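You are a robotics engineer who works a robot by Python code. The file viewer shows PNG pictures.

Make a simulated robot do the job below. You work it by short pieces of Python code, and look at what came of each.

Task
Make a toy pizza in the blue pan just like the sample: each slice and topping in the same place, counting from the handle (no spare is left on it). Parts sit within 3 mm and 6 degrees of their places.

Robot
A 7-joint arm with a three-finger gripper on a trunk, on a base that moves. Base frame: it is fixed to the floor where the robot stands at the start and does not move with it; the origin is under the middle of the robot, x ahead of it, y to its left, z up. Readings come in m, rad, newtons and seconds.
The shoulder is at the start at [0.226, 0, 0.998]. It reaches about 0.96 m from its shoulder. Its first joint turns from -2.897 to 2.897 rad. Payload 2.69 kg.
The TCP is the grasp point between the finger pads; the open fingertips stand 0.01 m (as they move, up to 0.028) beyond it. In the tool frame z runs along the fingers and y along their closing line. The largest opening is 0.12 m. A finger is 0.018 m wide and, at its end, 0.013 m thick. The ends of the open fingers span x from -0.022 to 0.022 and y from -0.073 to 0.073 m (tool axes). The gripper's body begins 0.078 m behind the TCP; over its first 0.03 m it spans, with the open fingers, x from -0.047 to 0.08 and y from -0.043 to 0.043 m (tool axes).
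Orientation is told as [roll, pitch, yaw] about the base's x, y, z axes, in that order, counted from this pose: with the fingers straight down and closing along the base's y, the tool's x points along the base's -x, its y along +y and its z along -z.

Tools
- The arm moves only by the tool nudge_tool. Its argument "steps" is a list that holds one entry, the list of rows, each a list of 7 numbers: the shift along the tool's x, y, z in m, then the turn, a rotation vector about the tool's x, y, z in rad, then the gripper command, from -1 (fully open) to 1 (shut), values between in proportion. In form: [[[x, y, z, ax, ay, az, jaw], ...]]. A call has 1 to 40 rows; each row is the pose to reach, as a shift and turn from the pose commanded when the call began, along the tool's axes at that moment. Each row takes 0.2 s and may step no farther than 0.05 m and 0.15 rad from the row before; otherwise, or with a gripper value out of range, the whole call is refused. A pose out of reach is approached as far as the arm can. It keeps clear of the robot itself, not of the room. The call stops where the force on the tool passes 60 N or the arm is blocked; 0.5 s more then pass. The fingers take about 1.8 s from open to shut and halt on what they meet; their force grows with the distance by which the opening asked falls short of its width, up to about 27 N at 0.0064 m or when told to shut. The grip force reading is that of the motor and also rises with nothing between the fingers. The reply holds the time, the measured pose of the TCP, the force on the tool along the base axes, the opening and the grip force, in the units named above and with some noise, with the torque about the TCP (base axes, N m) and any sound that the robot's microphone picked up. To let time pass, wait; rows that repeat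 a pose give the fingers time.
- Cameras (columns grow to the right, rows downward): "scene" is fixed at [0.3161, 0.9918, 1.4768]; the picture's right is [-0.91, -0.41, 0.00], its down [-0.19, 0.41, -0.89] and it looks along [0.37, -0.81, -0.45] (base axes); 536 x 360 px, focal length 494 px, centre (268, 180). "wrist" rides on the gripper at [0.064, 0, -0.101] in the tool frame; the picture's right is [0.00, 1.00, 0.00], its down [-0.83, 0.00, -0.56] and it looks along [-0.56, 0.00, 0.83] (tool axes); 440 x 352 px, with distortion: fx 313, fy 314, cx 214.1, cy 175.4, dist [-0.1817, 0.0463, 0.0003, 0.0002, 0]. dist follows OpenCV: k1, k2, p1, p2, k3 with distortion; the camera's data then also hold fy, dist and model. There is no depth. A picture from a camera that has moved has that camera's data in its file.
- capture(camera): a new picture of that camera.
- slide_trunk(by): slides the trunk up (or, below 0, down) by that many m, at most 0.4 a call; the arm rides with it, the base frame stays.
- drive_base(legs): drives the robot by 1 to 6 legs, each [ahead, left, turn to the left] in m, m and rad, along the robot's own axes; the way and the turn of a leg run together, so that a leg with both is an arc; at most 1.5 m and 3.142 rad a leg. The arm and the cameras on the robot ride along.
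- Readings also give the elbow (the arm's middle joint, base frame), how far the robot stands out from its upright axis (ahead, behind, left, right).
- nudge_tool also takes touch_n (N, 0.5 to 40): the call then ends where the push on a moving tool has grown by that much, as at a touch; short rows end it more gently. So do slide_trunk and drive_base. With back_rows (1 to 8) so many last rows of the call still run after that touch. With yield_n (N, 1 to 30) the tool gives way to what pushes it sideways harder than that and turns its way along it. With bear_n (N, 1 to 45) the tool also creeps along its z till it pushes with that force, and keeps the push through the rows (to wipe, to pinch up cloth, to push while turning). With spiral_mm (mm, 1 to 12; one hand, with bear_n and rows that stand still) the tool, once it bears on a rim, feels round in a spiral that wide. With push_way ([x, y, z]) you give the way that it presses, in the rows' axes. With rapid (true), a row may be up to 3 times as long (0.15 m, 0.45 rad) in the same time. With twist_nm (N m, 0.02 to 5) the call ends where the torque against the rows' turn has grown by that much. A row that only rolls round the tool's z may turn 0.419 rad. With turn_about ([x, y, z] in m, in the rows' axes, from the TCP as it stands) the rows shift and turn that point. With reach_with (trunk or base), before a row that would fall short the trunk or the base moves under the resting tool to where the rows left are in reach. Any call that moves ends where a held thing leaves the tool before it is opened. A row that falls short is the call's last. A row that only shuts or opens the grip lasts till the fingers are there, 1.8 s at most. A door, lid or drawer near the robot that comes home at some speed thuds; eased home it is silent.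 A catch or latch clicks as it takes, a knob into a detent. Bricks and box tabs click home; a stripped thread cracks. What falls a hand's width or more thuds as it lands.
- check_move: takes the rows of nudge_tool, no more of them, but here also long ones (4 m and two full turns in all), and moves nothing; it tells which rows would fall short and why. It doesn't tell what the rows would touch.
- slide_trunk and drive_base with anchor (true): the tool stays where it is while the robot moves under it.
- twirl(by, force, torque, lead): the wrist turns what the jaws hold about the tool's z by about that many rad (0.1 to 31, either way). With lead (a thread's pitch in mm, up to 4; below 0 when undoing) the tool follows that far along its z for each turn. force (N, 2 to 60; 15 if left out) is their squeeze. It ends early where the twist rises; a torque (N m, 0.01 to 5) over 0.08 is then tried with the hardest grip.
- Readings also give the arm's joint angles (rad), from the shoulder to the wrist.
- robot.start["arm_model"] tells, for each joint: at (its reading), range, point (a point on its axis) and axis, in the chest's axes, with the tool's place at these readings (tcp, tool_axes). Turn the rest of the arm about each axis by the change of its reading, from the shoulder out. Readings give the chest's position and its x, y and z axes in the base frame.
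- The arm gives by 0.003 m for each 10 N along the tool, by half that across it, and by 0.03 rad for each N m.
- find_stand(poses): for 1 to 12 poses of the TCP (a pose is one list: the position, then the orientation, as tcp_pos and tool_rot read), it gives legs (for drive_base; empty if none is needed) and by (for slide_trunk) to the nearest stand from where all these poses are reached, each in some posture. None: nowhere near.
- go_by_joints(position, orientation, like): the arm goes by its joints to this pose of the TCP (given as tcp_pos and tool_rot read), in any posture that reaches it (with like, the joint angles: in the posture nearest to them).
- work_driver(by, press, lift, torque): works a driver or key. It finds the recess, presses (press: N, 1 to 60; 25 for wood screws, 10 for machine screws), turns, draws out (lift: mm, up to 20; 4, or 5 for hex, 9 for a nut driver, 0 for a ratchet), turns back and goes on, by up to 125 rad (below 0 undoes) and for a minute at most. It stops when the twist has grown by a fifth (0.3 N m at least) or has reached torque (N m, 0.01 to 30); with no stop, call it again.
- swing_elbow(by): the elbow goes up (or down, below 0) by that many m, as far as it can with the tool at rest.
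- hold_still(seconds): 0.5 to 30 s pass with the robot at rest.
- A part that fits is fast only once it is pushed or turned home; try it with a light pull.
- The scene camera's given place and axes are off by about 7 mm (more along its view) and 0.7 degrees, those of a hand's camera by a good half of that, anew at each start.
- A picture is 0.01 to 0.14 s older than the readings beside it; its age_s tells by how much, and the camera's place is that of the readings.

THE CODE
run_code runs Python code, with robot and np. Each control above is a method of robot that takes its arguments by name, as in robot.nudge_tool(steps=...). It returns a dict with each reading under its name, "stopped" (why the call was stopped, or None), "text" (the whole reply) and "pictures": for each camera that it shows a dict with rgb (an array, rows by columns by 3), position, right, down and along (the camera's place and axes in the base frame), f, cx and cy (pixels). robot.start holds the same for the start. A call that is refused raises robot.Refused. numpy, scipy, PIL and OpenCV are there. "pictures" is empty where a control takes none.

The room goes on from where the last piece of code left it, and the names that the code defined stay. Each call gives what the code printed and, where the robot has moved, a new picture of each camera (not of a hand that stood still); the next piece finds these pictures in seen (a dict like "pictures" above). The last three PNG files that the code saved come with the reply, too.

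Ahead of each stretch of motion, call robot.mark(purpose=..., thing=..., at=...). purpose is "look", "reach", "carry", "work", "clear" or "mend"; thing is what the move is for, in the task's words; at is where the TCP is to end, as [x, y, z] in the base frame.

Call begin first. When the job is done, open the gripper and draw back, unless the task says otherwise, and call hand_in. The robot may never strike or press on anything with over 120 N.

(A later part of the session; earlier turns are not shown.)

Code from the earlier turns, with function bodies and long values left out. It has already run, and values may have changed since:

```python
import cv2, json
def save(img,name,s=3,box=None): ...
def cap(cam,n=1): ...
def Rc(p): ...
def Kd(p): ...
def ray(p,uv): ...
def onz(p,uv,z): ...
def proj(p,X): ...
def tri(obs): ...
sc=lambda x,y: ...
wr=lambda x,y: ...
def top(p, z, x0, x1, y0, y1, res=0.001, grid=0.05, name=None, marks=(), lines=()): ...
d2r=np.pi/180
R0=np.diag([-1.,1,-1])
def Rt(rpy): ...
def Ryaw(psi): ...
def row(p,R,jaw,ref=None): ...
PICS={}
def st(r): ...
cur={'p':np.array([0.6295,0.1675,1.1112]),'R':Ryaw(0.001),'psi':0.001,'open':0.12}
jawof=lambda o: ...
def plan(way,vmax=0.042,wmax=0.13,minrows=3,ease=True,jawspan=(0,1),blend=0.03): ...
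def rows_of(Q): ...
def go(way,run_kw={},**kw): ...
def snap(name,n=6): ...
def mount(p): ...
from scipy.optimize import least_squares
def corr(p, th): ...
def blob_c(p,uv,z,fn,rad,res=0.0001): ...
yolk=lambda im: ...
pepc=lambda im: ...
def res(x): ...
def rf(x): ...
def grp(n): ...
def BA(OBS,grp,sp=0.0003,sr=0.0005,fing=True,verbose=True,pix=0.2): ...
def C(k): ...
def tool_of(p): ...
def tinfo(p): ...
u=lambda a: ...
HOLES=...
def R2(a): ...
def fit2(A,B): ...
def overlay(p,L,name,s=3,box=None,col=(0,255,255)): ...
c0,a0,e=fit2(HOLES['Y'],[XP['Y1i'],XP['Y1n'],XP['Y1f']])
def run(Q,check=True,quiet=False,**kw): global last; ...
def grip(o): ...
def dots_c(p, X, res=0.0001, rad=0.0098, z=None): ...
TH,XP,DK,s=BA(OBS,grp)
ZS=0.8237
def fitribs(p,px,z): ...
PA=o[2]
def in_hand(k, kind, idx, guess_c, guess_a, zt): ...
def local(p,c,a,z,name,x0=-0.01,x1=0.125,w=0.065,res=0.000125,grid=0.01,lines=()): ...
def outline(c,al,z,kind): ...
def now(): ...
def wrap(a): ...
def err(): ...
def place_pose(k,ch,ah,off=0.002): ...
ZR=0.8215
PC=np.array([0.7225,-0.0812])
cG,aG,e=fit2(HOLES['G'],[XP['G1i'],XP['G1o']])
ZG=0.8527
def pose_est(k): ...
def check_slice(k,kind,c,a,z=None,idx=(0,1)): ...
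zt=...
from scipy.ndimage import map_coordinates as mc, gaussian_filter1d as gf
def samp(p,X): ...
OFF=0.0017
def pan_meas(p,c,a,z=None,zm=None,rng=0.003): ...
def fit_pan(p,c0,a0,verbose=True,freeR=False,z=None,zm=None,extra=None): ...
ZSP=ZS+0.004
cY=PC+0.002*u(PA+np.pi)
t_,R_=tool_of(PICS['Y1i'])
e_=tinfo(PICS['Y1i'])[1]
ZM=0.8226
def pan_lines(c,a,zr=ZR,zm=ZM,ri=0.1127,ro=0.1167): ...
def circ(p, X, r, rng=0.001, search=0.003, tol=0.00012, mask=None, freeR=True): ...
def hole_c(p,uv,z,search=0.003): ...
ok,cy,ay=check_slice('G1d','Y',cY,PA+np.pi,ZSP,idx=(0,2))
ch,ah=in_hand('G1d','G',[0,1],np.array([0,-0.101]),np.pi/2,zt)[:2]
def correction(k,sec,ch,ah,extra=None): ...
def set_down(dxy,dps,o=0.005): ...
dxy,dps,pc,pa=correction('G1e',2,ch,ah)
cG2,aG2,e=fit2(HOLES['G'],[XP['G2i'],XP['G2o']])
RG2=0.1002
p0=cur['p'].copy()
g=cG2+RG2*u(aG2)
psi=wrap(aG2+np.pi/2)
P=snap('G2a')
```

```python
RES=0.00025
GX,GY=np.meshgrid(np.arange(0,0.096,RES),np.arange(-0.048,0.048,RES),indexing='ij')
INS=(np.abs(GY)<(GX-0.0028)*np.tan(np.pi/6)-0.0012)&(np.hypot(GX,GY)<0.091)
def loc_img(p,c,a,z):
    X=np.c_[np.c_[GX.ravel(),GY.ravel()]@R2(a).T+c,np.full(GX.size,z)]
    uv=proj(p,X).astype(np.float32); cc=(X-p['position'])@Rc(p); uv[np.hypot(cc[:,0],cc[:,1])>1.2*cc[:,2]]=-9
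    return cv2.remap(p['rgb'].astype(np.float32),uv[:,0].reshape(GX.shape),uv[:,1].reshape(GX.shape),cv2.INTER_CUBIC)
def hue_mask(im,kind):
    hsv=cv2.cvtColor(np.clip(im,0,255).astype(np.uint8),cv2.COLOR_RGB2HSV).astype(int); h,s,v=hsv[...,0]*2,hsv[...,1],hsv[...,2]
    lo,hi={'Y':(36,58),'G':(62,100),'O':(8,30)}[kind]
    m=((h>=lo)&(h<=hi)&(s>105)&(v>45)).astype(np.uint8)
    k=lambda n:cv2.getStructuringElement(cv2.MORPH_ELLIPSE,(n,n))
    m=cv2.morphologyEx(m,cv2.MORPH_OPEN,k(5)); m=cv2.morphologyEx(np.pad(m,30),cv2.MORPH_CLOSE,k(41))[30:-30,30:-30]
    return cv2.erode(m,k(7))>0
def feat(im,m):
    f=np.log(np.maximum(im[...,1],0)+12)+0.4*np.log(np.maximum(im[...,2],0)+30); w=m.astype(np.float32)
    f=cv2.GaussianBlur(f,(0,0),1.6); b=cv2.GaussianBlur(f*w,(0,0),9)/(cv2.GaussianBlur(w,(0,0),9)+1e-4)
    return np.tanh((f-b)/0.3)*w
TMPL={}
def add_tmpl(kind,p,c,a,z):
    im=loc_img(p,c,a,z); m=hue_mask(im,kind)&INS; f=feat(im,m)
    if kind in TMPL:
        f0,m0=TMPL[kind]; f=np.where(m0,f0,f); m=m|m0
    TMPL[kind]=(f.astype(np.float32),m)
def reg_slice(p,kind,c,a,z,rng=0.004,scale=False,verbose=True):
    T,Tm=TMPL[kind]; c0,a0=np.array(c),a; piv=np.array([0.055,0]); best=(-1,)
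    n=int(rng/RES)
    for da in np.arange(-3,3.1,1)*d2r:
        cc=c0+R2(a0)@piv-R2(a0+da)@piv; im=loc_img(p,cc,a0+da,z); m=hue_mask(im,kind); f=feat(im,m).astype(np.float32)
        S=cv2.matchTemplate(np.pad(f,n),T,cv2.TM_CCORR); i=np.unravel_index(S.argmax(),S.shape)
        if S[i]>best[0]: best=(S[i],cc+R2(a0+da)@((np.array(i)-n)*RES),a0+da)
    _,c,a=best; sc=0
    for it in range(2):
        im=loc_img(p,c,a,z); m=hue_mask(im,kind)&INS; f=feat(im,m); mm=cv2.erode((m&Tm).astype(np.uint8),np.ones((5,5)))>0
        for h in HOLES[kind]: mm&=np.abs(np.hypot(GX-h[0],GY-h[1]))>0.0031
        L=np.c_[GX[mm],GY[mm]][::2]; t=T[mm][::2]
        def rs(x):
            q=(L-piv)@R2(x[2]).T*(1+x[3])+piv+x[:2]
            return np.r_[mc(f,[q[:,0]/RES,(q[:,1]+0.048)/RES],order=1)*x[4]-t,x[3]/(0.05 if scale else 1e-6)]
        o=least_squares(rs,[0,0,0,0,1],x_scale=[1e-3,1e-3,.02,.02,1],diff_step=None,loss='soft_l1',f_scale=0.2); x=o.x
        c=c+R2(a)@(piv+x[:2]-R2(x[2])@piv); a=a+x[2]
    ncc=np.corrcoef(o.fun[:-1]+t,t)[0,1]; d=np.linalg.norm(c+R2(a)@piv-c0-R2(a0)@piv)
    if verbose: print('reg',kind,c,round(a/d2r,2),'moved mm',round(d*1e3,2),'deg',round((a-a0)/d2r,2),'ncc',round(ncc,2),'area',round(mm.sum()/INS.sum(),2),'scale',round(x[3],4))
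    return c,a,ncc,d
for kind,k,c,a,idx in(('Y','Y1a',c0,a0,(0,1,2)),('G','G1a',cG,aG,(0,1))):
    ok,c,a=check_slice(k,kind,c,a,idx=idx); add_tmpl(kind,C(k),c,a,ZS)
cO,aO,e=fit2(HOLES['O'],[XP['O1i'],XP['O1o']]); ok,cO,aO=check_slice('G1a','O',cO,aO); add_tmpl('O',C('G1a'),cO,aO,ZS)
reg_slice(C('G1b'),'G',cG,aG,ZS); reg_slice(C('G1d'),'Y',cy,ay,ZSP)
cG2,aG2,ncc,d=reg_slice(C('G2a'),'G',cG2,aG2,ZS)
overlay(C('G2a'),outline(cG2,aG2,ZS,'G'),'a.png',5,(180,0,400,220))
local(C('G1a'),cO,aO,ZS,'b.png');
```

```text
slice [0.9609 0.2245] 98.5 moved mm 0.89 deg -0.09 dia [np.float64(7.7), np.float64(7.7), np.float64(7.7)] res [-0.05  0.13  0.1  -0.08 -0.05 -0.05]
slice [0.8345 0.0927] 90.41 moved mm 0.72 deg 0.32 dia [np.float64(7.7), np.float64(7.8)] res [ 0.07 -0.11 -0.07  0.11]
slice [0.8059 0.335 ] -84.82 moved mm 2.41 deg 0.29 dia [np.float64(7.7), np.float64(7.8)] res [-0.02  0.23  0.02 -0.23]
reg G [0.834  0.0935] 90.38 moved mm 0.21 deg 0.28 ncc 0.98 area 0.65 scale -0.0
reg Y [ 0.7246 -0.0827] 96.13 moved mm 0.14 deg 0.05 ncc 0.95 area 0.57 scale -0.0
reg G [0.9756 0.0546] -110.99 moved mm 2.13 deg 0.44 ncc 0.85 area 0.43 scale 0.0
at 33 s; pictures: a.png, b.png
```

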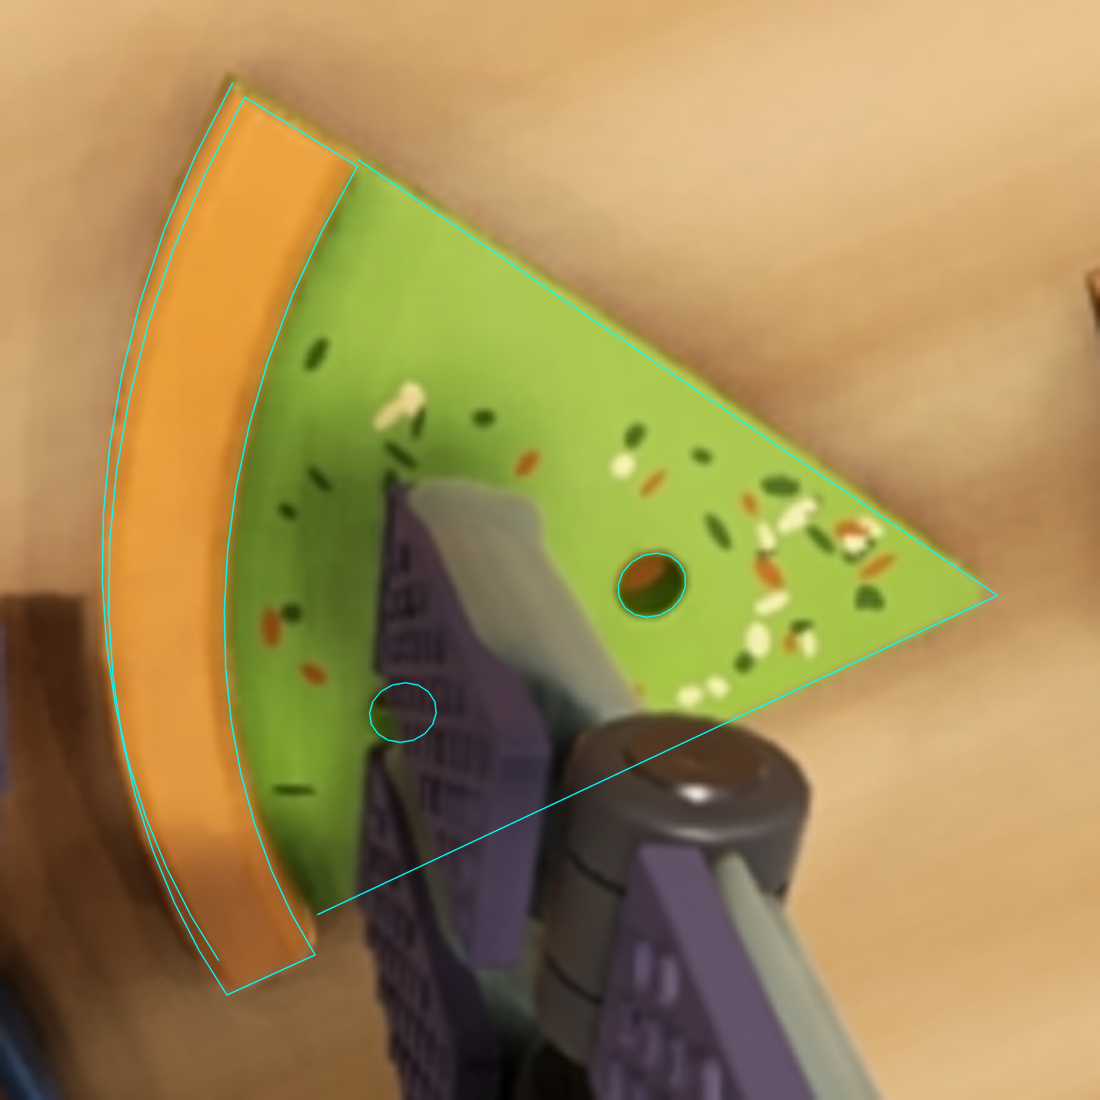

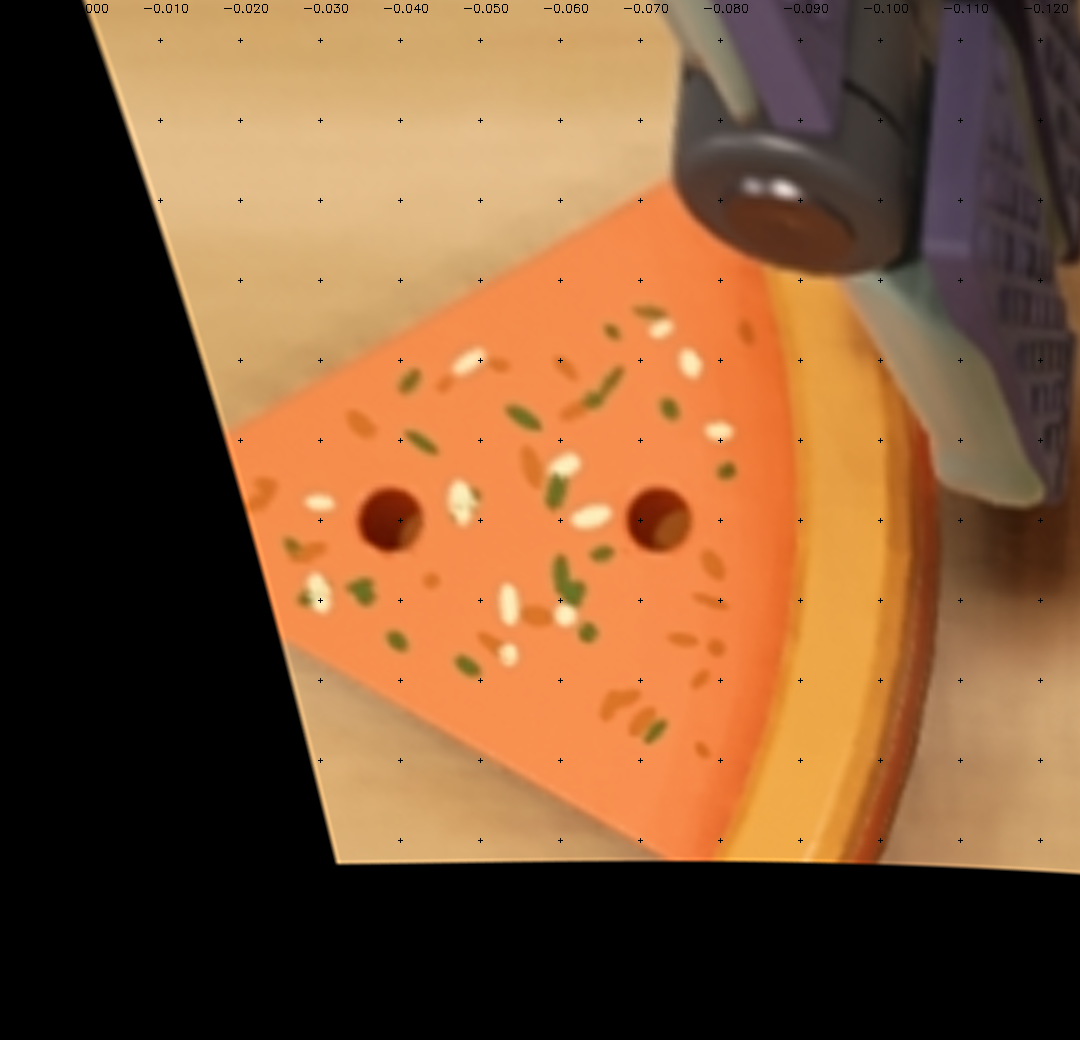

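```python
HOLES['O']=np.array([[0.0425,0],[0.0760,0]]); del TMPL['O']
cO=cO-0.0039*u(aO); ok,cO,aO=check_slice('G1a','O',cO,aO); add_tmpl('O',C('G1a'),cO,aO,ZS)
add_tmpl('G',C('G2a'),cG2,aG2,ZS)
def hand_cam(k):
    t,R=tool_of(PICS[k]); Rw=R@R0.T
    q=dict(corr(PICS[k],TH)); q['position']=Rw.T@(q['position']-t); q['right'],q['down'],q['along']=(Rw.T@Rc(q)).T
    return q
def take_slice(name,kind,c,a,inside,k0):
    global ch,ah,zt
    t,e=tinfo(PICS[k0]); rg=RG2 if inside else 0.1010
    g=c+rg*u(a); dps=wrap(a+(np.pi/2 if inside else -np.pi/2)-e[2]*d2r); d=g-t[:2]; print('approach corr',np.round(d*1e3,1),round(dps/d2r,2))
    xy=cur['p'][:2]+d; ps=cur['psi']+dps
    go([([xy[0],xy[1],0.5*(cur['p'][2]+ZG)],ps,cur['open']),([xy[0],xy[1],ZG],ps,cur['open'])],vmax=0.014,blend=0.004)
    snap(name+'b'); c2,a2,ncc,dd=reg_slice(C(name+'b'),kind,c,a,ZS)
    if ncc<0.6 or dd>0.0028: print('NOT AS EXPECTED'); return False
    grip(0.005); snap(name+'c'); zt=ZS-0.5*(pose_est(name+'b')[2]+pose_est(name+'c')[2]); qq=hand_cam(name+'c')
    s=-1 if inside else 1
    ch,ah,ncc,_=reg_slice(qq,kind,np.array([0,-s*rg]),s*np.pi/2,zt); print('zt',zt)
    overlay(qq,outline(ch,ah,zt,kind),'a.png',3)
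    return True
take_slice('G2','G',cG2,aG2,True,'G2a')
```

```text
slice [0.8056 0.3387] -84.81 moved mm 0.25 deg 0.01 dia [np.float64(7.7), np.float64(7.8)] res [ 0.   -0.02 -0.    0.02]
approach corr [ 1.4 -0.9] 0.29
t 34.3 p [ 0.9388 -0.0375  0.853 ] cmd [ 0.939  -0.0385  0.8527] -21.15 F [0.1, 0.1, -0.8] T [0.01, 0.02, 0.0] open 0.0345 ff 0.1 q [0.869, 1.737, -1.51, 1.51, -1.407, 1.641, -2.115]
reg G [0.9741 0.0551] -111.09 moved mm 1.7 deg -0.1 ncc 0.83 area 0.45 scale 0.0
t 35.3 p [ 0.9388 -0.0376  0.8529] cmd [ 0.939  -0.0385  0.8527] -21.15 F [0.6, 0.8, 0.1] T [0.0, 0.0, -0.02] open 0.0157 ff 26.5 q [0.871, 1.737, -1.51, 1.51, -1.408, 1.641, -2.124]
    ['mean force: [0.18, 0.06, 0.08]']
reg G [-0.0004  0.0996] -89.79 moved mm 0.58 deg 0.21 ncc 0.93 area 0.52 scale 0.0
zt -0.02941003027638478
at 35 s; pictures: scene, wrist, a.png
```

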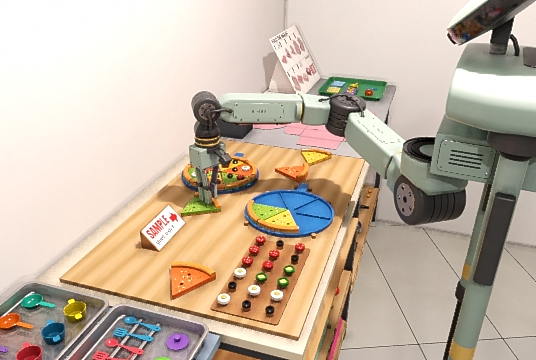

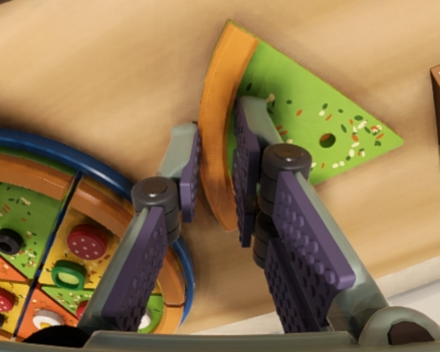

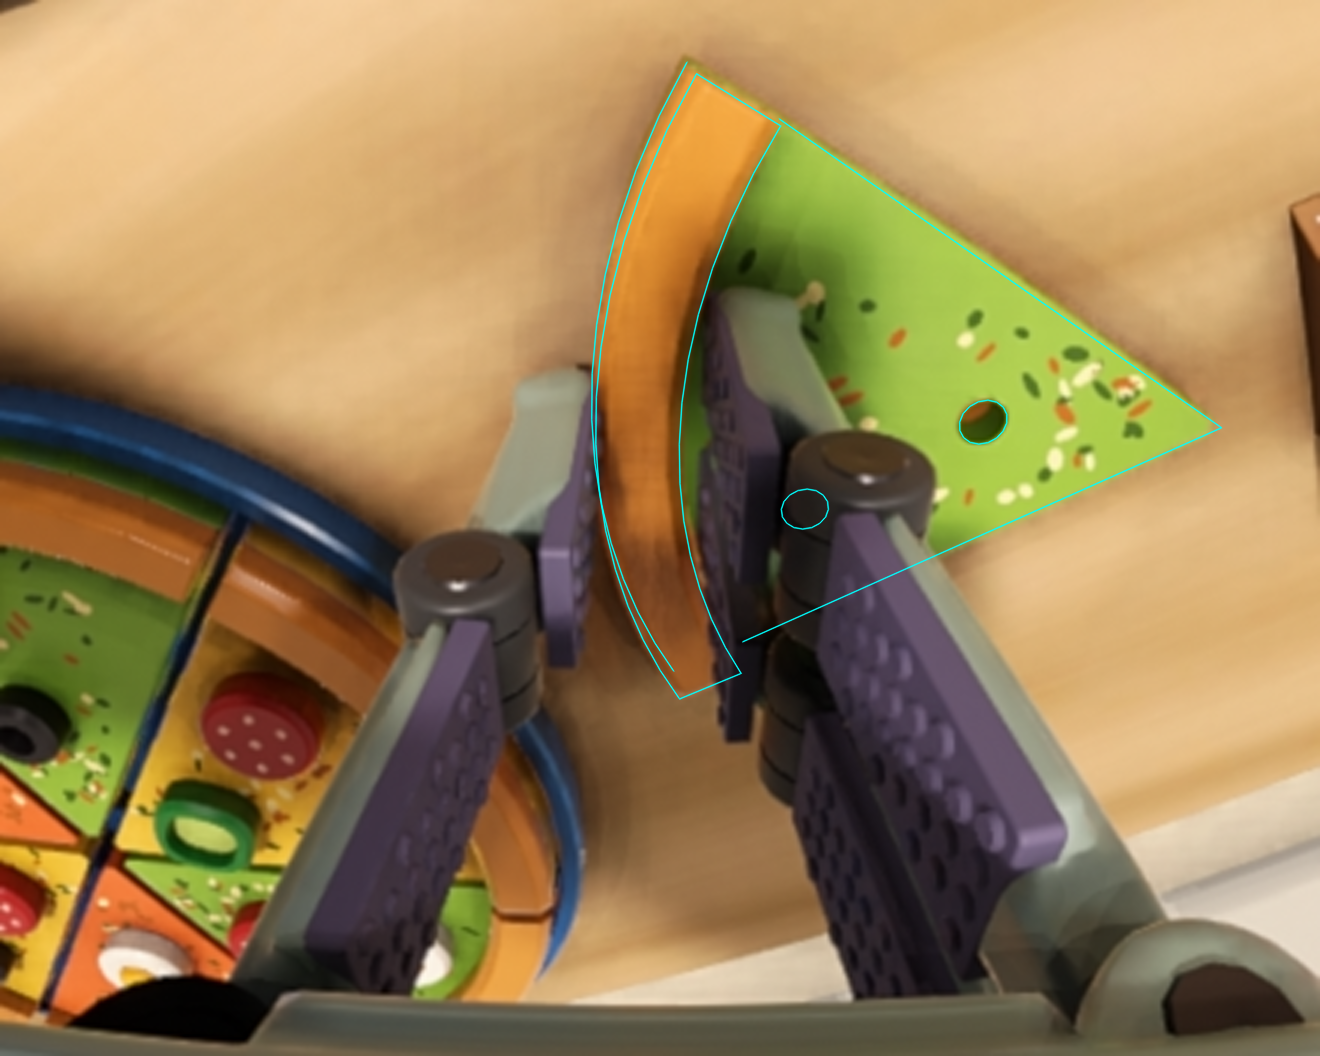

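```python
PC=np.array([0.7229,-0.0814]); PA=-84.03*d2r
FID={}   # slices in the pan, in the pan's frame
FID[3]=('Y',R2(-pa)@np.array([0,0])+np.array([-0.0003,0.0006]),180.09*d2r)
def slice_w(sec,pc=None,pa=None):
    pc=PC if pc is None else pc; pa=PA if pa is None else pa
    k,l,a=FID[sec]; return k,pc+R2(pa)@l,pa+a
def carry_slice(name,thing,sec,psi_hint,via=None,zc=0.903):
    al=PA+sec*np.pi/3; psi=psi_hint+wrap(al-ah-psi_hint); t=PC+OFF*u(al)-R2(psi)@ch; print(t,psi/d2r)
    robot.mark(purpose='carry',thing=thing,at=[t[0],t[1],0.8565])
    p0=cur['p'].copy(); o=cur['open']; d=t-p0[:2]; d/=np.linalg.norm(d)
    way=[([p0[0]+.004*d[0],p0[1]+.004*d[1],zc],cur['psi'],o)]+(via or [])+[([t[0]-.003*d[0],t[1]-.003*d[1],zc],psi,o),([t[0],t[1],0.8735],psi,o)]
    go(way,vmax=0.034,blend=0.018)
    snap(name+'d')
def hover_check(name,kind,sec):
    global ch,ah,dxy,dps
    k=name+'d'; ch,ah,ncc,d=reg_slice(hand_cam(k),kind,ch,ah,zt)
    dxy,dps,pc,pa=correction(k,sec,ch,ah)
    for s in FID:
        kk,c,a=slice_w(s,pc,pa); uv=proj(C(k),np.r_[c+0.055*u(a),ZSP])[0]
        if 0<uv[0]<440 and 0<uv[1]<330:
            try:
                c2,a2,ncc,d=reg_slice(C(k),kk,c,a,ZSP); print('   sector',s,'in pan frame',np.round(R2(-pa)@(c2-pc)*1e3,2),round(wrap(a2-pa)/d2r,2),'stored',np.round(FID[s][1]*1e3,2))
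            except Exception as e: print('   sector',s,'not seen')
    overlay(C(k),pan_lines(pc,pa),'a.png',3)
# green in sector 2, from its release picture
dxy,dps,pc,pa=correction('G1e',2,np.array([0.0003,-0.1003]),89.96*d2r); t_,e_=tinfo(PICS['G1e'])
FID[2]=('G',R2(-pa)@(t_[:2]+R2(e_[2]*d2r)@np.array([0.0003,-0.1003])-pc),e_[2]*d2r+89.96*d2r-pa); print(FID)
carry_slice('G2','second green slice',4,-114*d2r)
hover_check('G2','G',4)
```

```text
pan [ 0.7236 -0.0821] -83.94 R 116.55 d mm [ 0.69 -0.69] ribs {0: (7, 0.04)} rim 14 0.27 extra []
correction mm [-0.24  0.54] deg -0.11
{3: ('Y', array([-0.0003,  0.0006]), 3.1431634499165884), 2: ('G', array([-0.0001,  0.0018]), np.float64(2.0962699254915065))}
[ 0.6303 -0.0401] -114.23816617231637
t 39.1 p [ 0.6279 -0.0399  0.8729] cmd [ 0.6303 -0.0401  0.8735] -114.24 F [0.1, 0.0, -0.4] T [0.0, 0.02, -0.02] open 0.0157 ff 27.2 q [1.606, 1.899, -1.23, 2.531, -1.105, 1.489, -0.185]
reg G [-0.0004  0.0997] -89.81 moved mm 0.05 deg -0.02 ncc 0.93 area 0.5 scale 0.0
pan [ 0.7209 -0.0831] -84.08 R 116.84 d mm [-2.03 -1.68] ribs {0: (1, 0.06), 5: (3, -0.01)} rim 6 0.08 extra []
correction mm [ 0.89 -0.92] deg 0.04
reg Y [ 0.7213 -0.0823] 96.1 moved mm 0.51 deg 0.09 ncc 0.95 area 0.63 scale -0.0
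   sector 3 in pan frame [-0.75  0.47] -179.82 stored [-0.3  0.6]
at 39 s; pictures: scene, wrist, a.png
```

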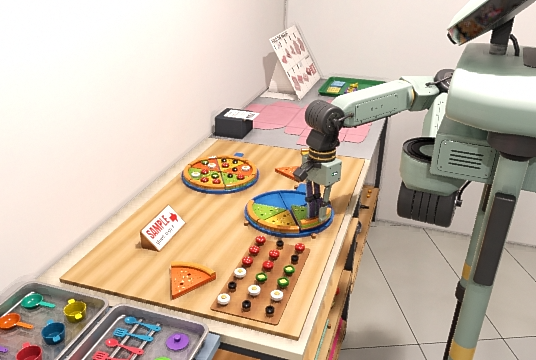

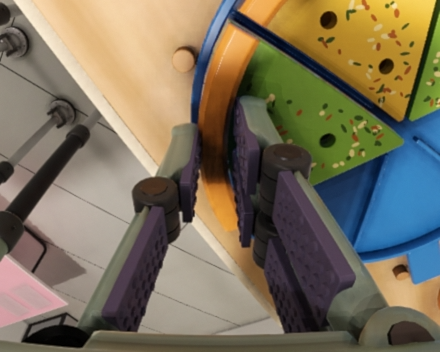

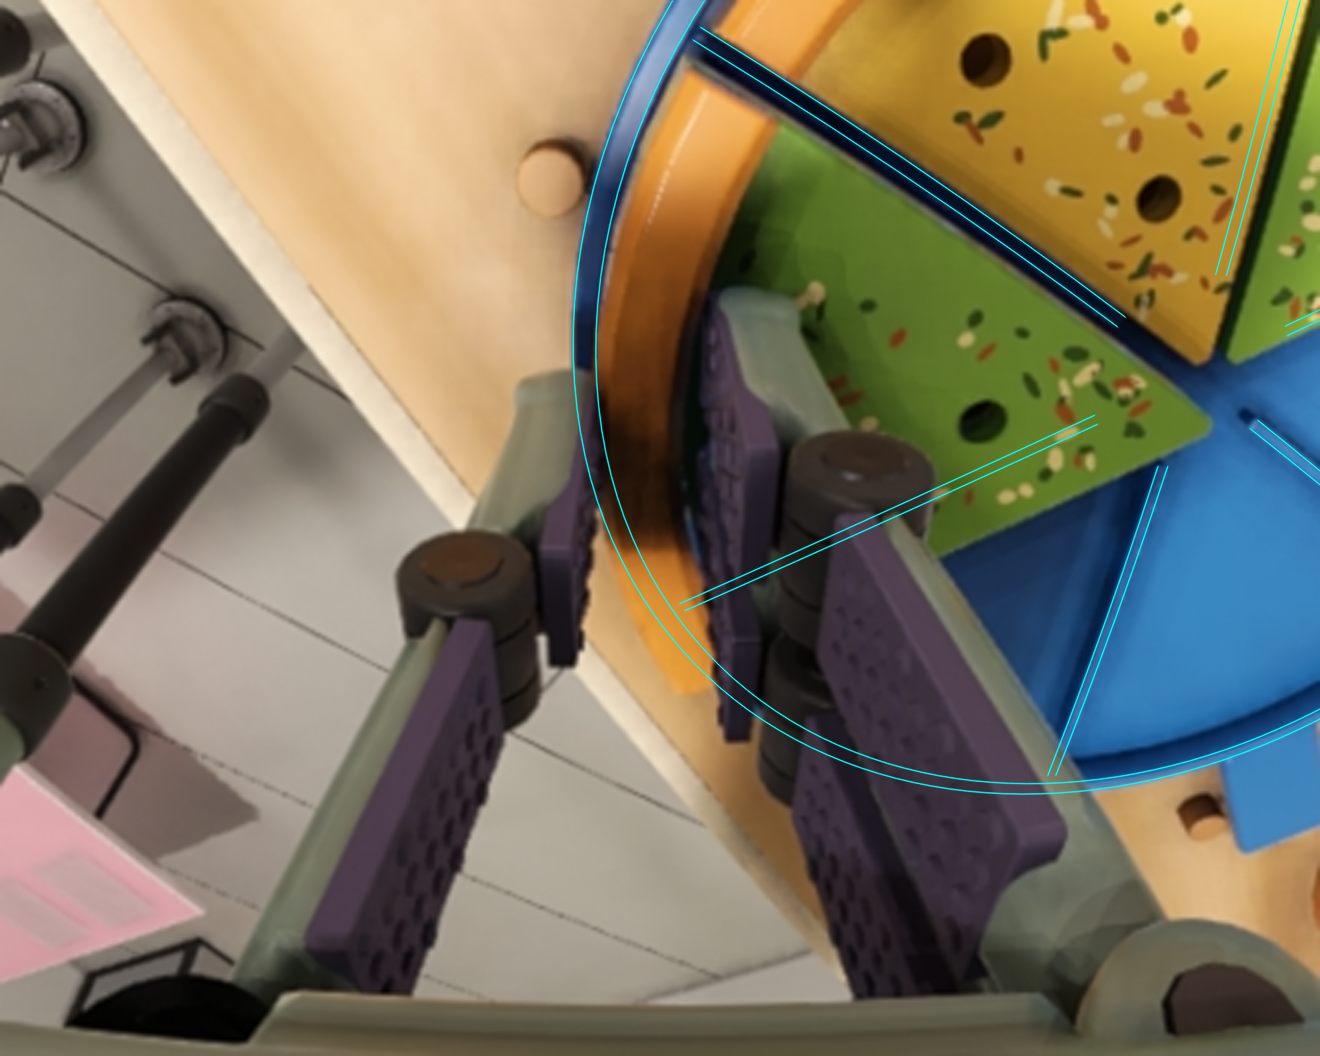

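```python
OFF=0.0013
dxy,dps,pc,pa=correction('G2d',4,ch,ah)
def finish_check(name,kind,sec):
    global ch,ah
    k=name+'e'; snap(k); print('z',pose_est(k)[2],'expected',ZSP-zt)
    ch,ah,ncc,d=reg_slice(hand_cam(k),kind,ch,ah,zt); dxy,dps,pc,pa=correction(k,sec,ch,ah); t_,e_=tinfo(PICS[k])
    FID[sec]=(kind,R2(-pa)@(t_[:2]+R2(e_[2]*d2r)@ch-pc),wrap(e_[2]*d2r+ah-pa)); print(FID[sec])
    overlay(C(k),pan_lines(pc,pa),'a.png',3)
    return pose_est(k)[2]<ZSP-zt+0.002
r=set_down(dxy,dps); print(finish_check('G2','G',4))
```

```text
pan [ 0.7209 -0.0831] -84.08 R 116.84 d mm [-2.03 -1.68] ribs {0: (1, 0.06), 5: (3, -0.01)} rim 6 0.08 extra []
correction mm [ 1.25 -1.08] deg 0.04
t 40.5 p [ 0.6305 -0.0392  0.8638] cmd [ 0.6316 -0.0412  0.8638] -114.2 F [0.7, 1.2, -0.3] T [0.03, 0.01, 0.0] open 0.0157 ff 27.3 q [1.597, 1.894, -1.269, 2.536, -1.138, 1.471, -0.18]
    ["stopped in row 5: the force on the tool changed by as much as was asked; the commanded pose now lies on the row's line, as far along as the tool got"]
z 0.8636247297117168 expected 0.8571100302763848
reg G [-0.0002  0.0998] -89.89 moved mm 0.09 deg -0.07 ncc 0.93 area 0.51 scale 0.0
pan [ 0.7229 -0.083 ] -84.09 R 116.91 d mm [ 0.05 -1.64] ribs {0: (1, 0.12), 5: (4, -0.02)} rim 8 0.2 extra []
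correction mm [-0.88 -1.27] deg 0.1
('G', array([-0.0017, -0.0002]), np.float64(-2.0961318933121227))
False
at 41 s; pictures: scene, wrist, a.png
```

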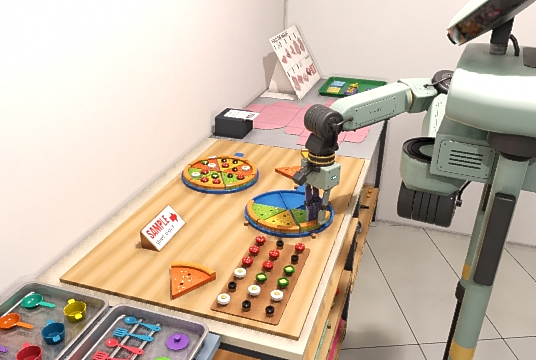

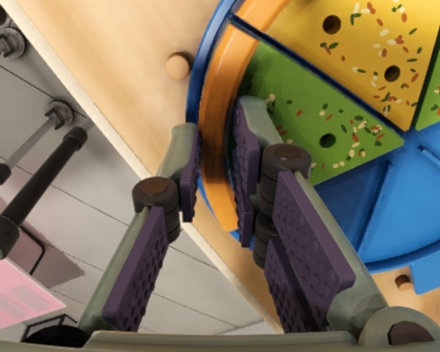

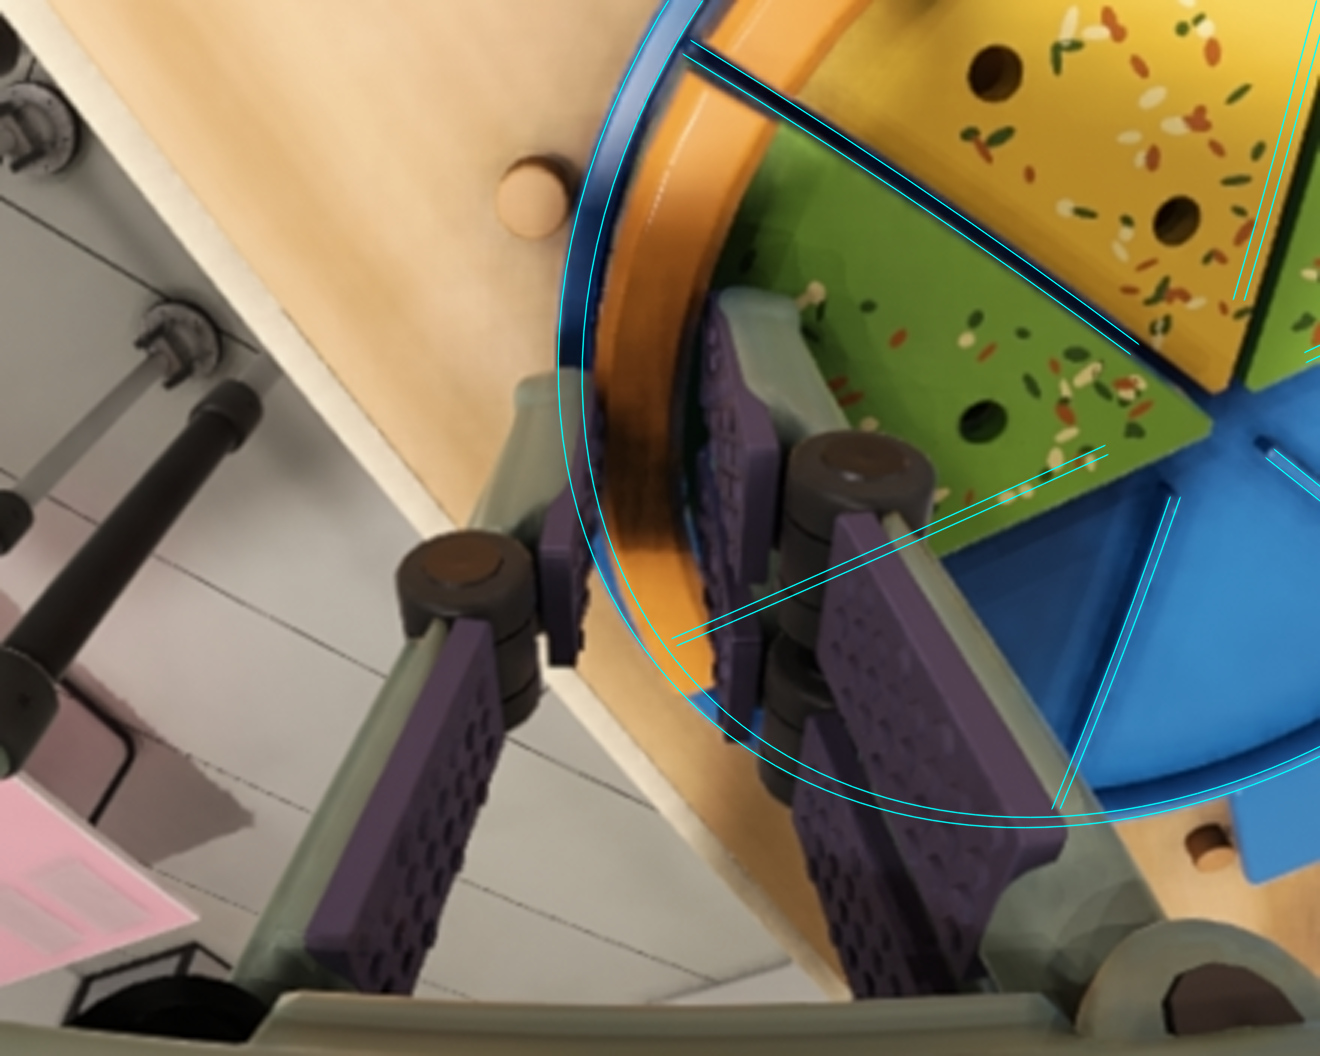

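```python
del FID[4]
def set_down2(dxy,dps,lift=0.0005,o=0.005):
    x,y=cur['p'][:2]+dxy; z0=cur['p'][2]
    zs=[z0+lift]+list(np.arange(z0-0.001,0.8515,-0.0014))
    return run([[x,y,z,cur['psi']+dps,o] for z in zs],touch_n=3)
r=set_down2(np.array([-0.0007,-0.0013]),0); print(finish_check('G2','G',4))
```

```text
t 41.8 p [ 0.6293 -0.0423  0.8625] cmd [ 0.6309 -0.0425  0.8625] -114.2 F [0.1, 0.5, 0.6] T [-0.04, -0.03, 0.01] open 0.0157 ff 27.1 q [1.607, 1.89, -1.267, 2.539, -1.141, 1.473, -0.187]
    ["stopped in row 4: the force on the tool changed by as much as was asked; the commanded pose now lies on the row's line, as far along as the tool got"]
z 0.8627604439541418 expected 0.8571100302763848
reg G [-0.0003  0.0998] -89.87 moved mm 0.01 deg 0.02 ncc 0.93 area 0.51 scale 0.0
pan [ 0.7218 -0.0841] -84.07 R 116.93 d mm [-1.11 -2.66] ribs {0: (1, 0.09), 5: (4, -0.03)} rim 8 0.16 extra []
correction mm [0.25 0.85] deg 0.18
('G', array([ 0.0004, -0.0016]), np.float64(-2.097617664118493))
False
at 42 s; pictures: scene, wrist, a.png
```

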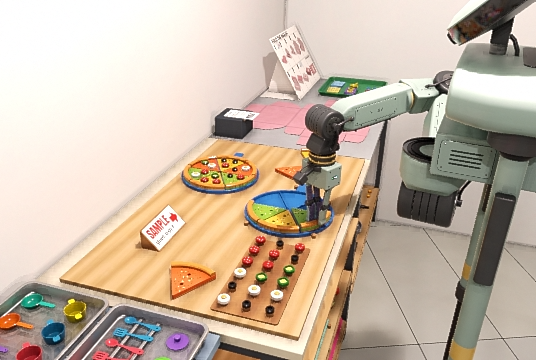

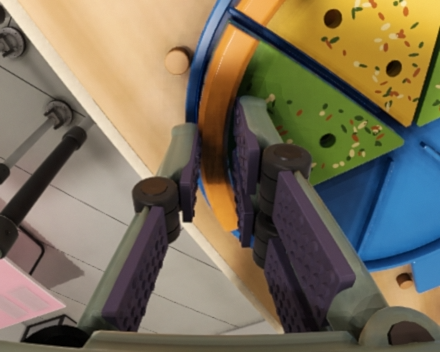

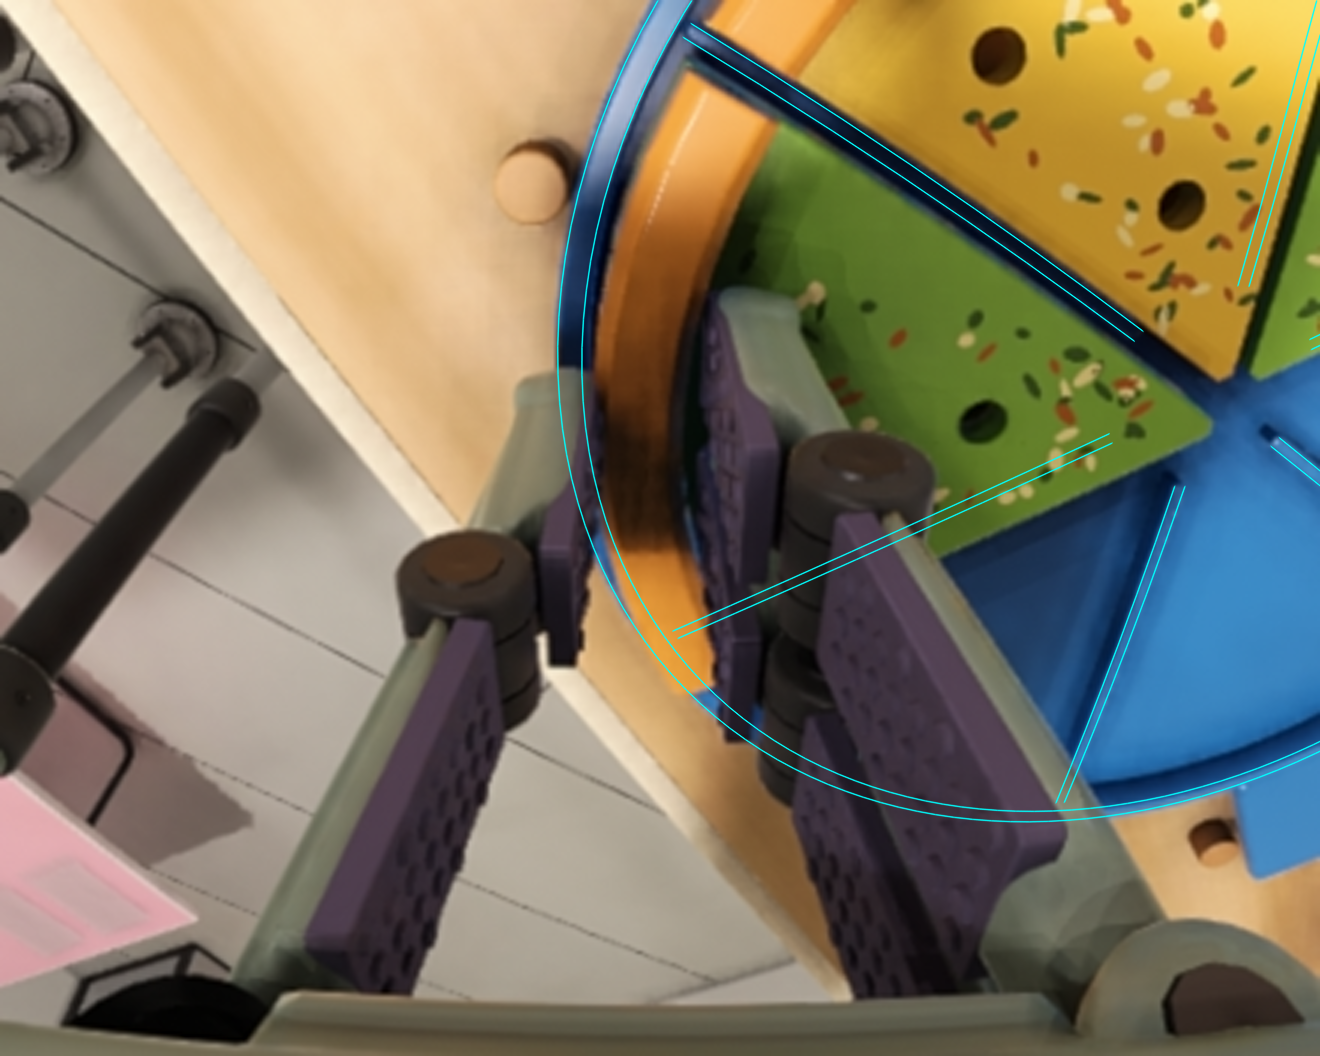

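```python
del FID[4]
x,y=cur['p'][:2]; z0=cur['p'][2]
Q=[[x,y+0.0004,z0+0.0002,cur['psi'],0.005],[x,y+0.0008,z0,cur['psi'],0.005]]+[[x,y+0.0008,z,cur['psi'],0.005] for z in np.arange(z0-0.0012,0.8515,-0.0014)]
r=run(Q,touch_n=3); print(finish_check('G2','G',4))
```

```text
t 44.1 p [ 0.6302 -0.0412  0.8572] cmd [ 0.6309 -0.0417  0.8572] -114.2 F [-0.9, 0.3, 0.5] T [0.0, -0.02, 0.0] open 0.0157 ff 27.4 q [1.599, 1.887, -1.288, 2.545, -1.161, 1.463, -0.18]
    ["stopped in row 9: the force on the tool changed by as much as was asked; the commanded pose now lies on the row's line, as far along as the tool got"]
z 0.857151009689403 expected 0.8571100302763848
reg G [-0.0002  0.0998] -89.87 moved mm 0.01 deg -0.0 ncc 0.93 area 0.51 scale 0.0
pan [ 0.7217 -0.0831] -84.07 R 116.74 d mm [-1.25 -1.72] ribs {5: (4, -0.04)} rim 11 0.3 extra []
correction mm [-0.81 -0.24] deg 0.14
('G', array([-0.0006, -0.0004]), np.float64(-2.096867128080091))
True
at 44 s; pictures: scene, wrist, a.png
```

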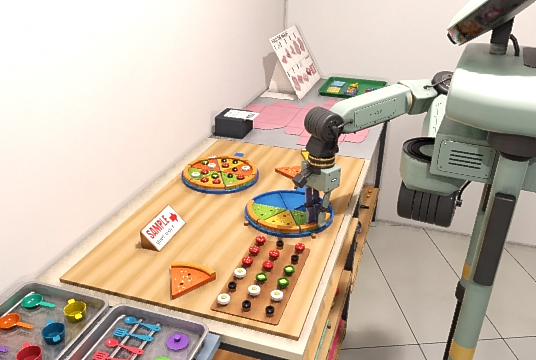

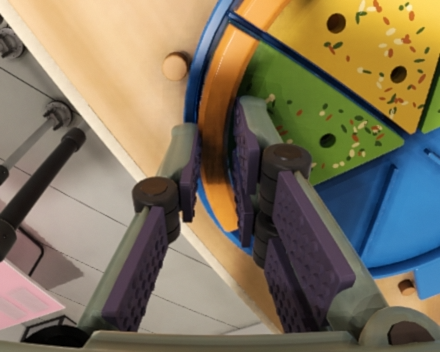

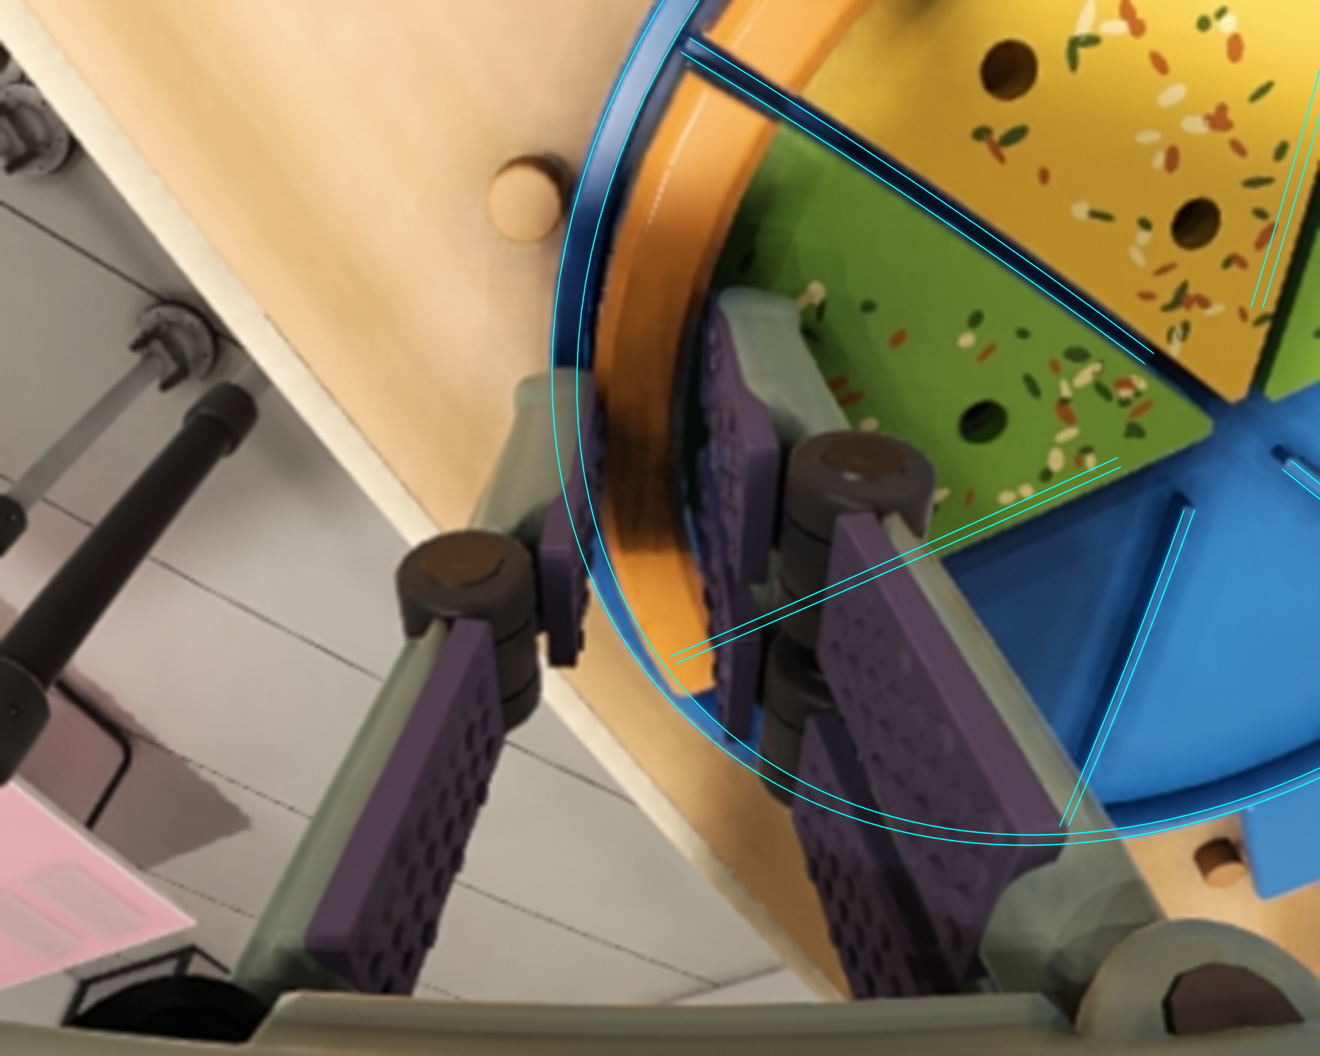

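```python
def leave_and_reach(prev,thing,g,psi,name,o=0.033,zc=0.897,zh=0.878,via=None):
    p0=cur['p'].copy()
    robot.mark(purpose='clear',thing=prev,at=[p0[0],p0[1],0.885])
    grip(o)
    robot.mark(purpose='reach',thing=thing,at=[g[0],g[1],0.853])
    d=g-p0[:2]; d/=np.linalg.norm(d)
    go([([p0[0],p0[1],zc],cur['psi'],o)]+(via or [])+[([g[0]-.006*d[0],g[1]-.006*d[1],zc+0.004],psi,o),([g[0],g[1],zh],psi,o)],vmax=0.038,blend=0.02)
    return snap(name+'a')
g=cO+0.101*u(aO); psi=aO-np.pi/2; print(g,psi/d2r)
P=leave_and_reach('second green slice','orange slice',g,psi,'O1')
cO,aO,ncc,d=reg_slice(C('O1a'),'O',cO,aO,ZS)
overlay(C('O1a'),outline(cO,aO,ZS,'O'),'a.png',3)
```

```text
[0.8147 0.2381] -174.813732634279
t 44.8 p [ 0.6305 -0.0423  0.8573] cmd [ 0.6309 -0.0417  0.8572] -114.2 F [0.2, 0.8, -0.2] T [0.0, 0.0, 0.01] open 0.0329 ff 0.0 q [1.602, 1.885, -1.286, 2.546, -1.161, 1.463, -0.18]
    ['mean force: [0.09, -0.12, -0.08]']
t 47.9 p [0.8148 0.2389 0.8771] cmd [0.8147 0.2381 0.878 ] -174.81 F [0.6, 0.7, 0.3] T [0.01, 0.01, 0.0] open 0.0329 ff 0.1 q [0.469, 1.897, -1.525, 1.796, -1.241, 1.543, 1.239]
reg O [0.806  0.3392] -84.83 moved mm 0.67 deg -0.01 ncc 0.81 area 0.7 scale 0.0
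at 48 s; pictures: scene, wrist, a.png
```

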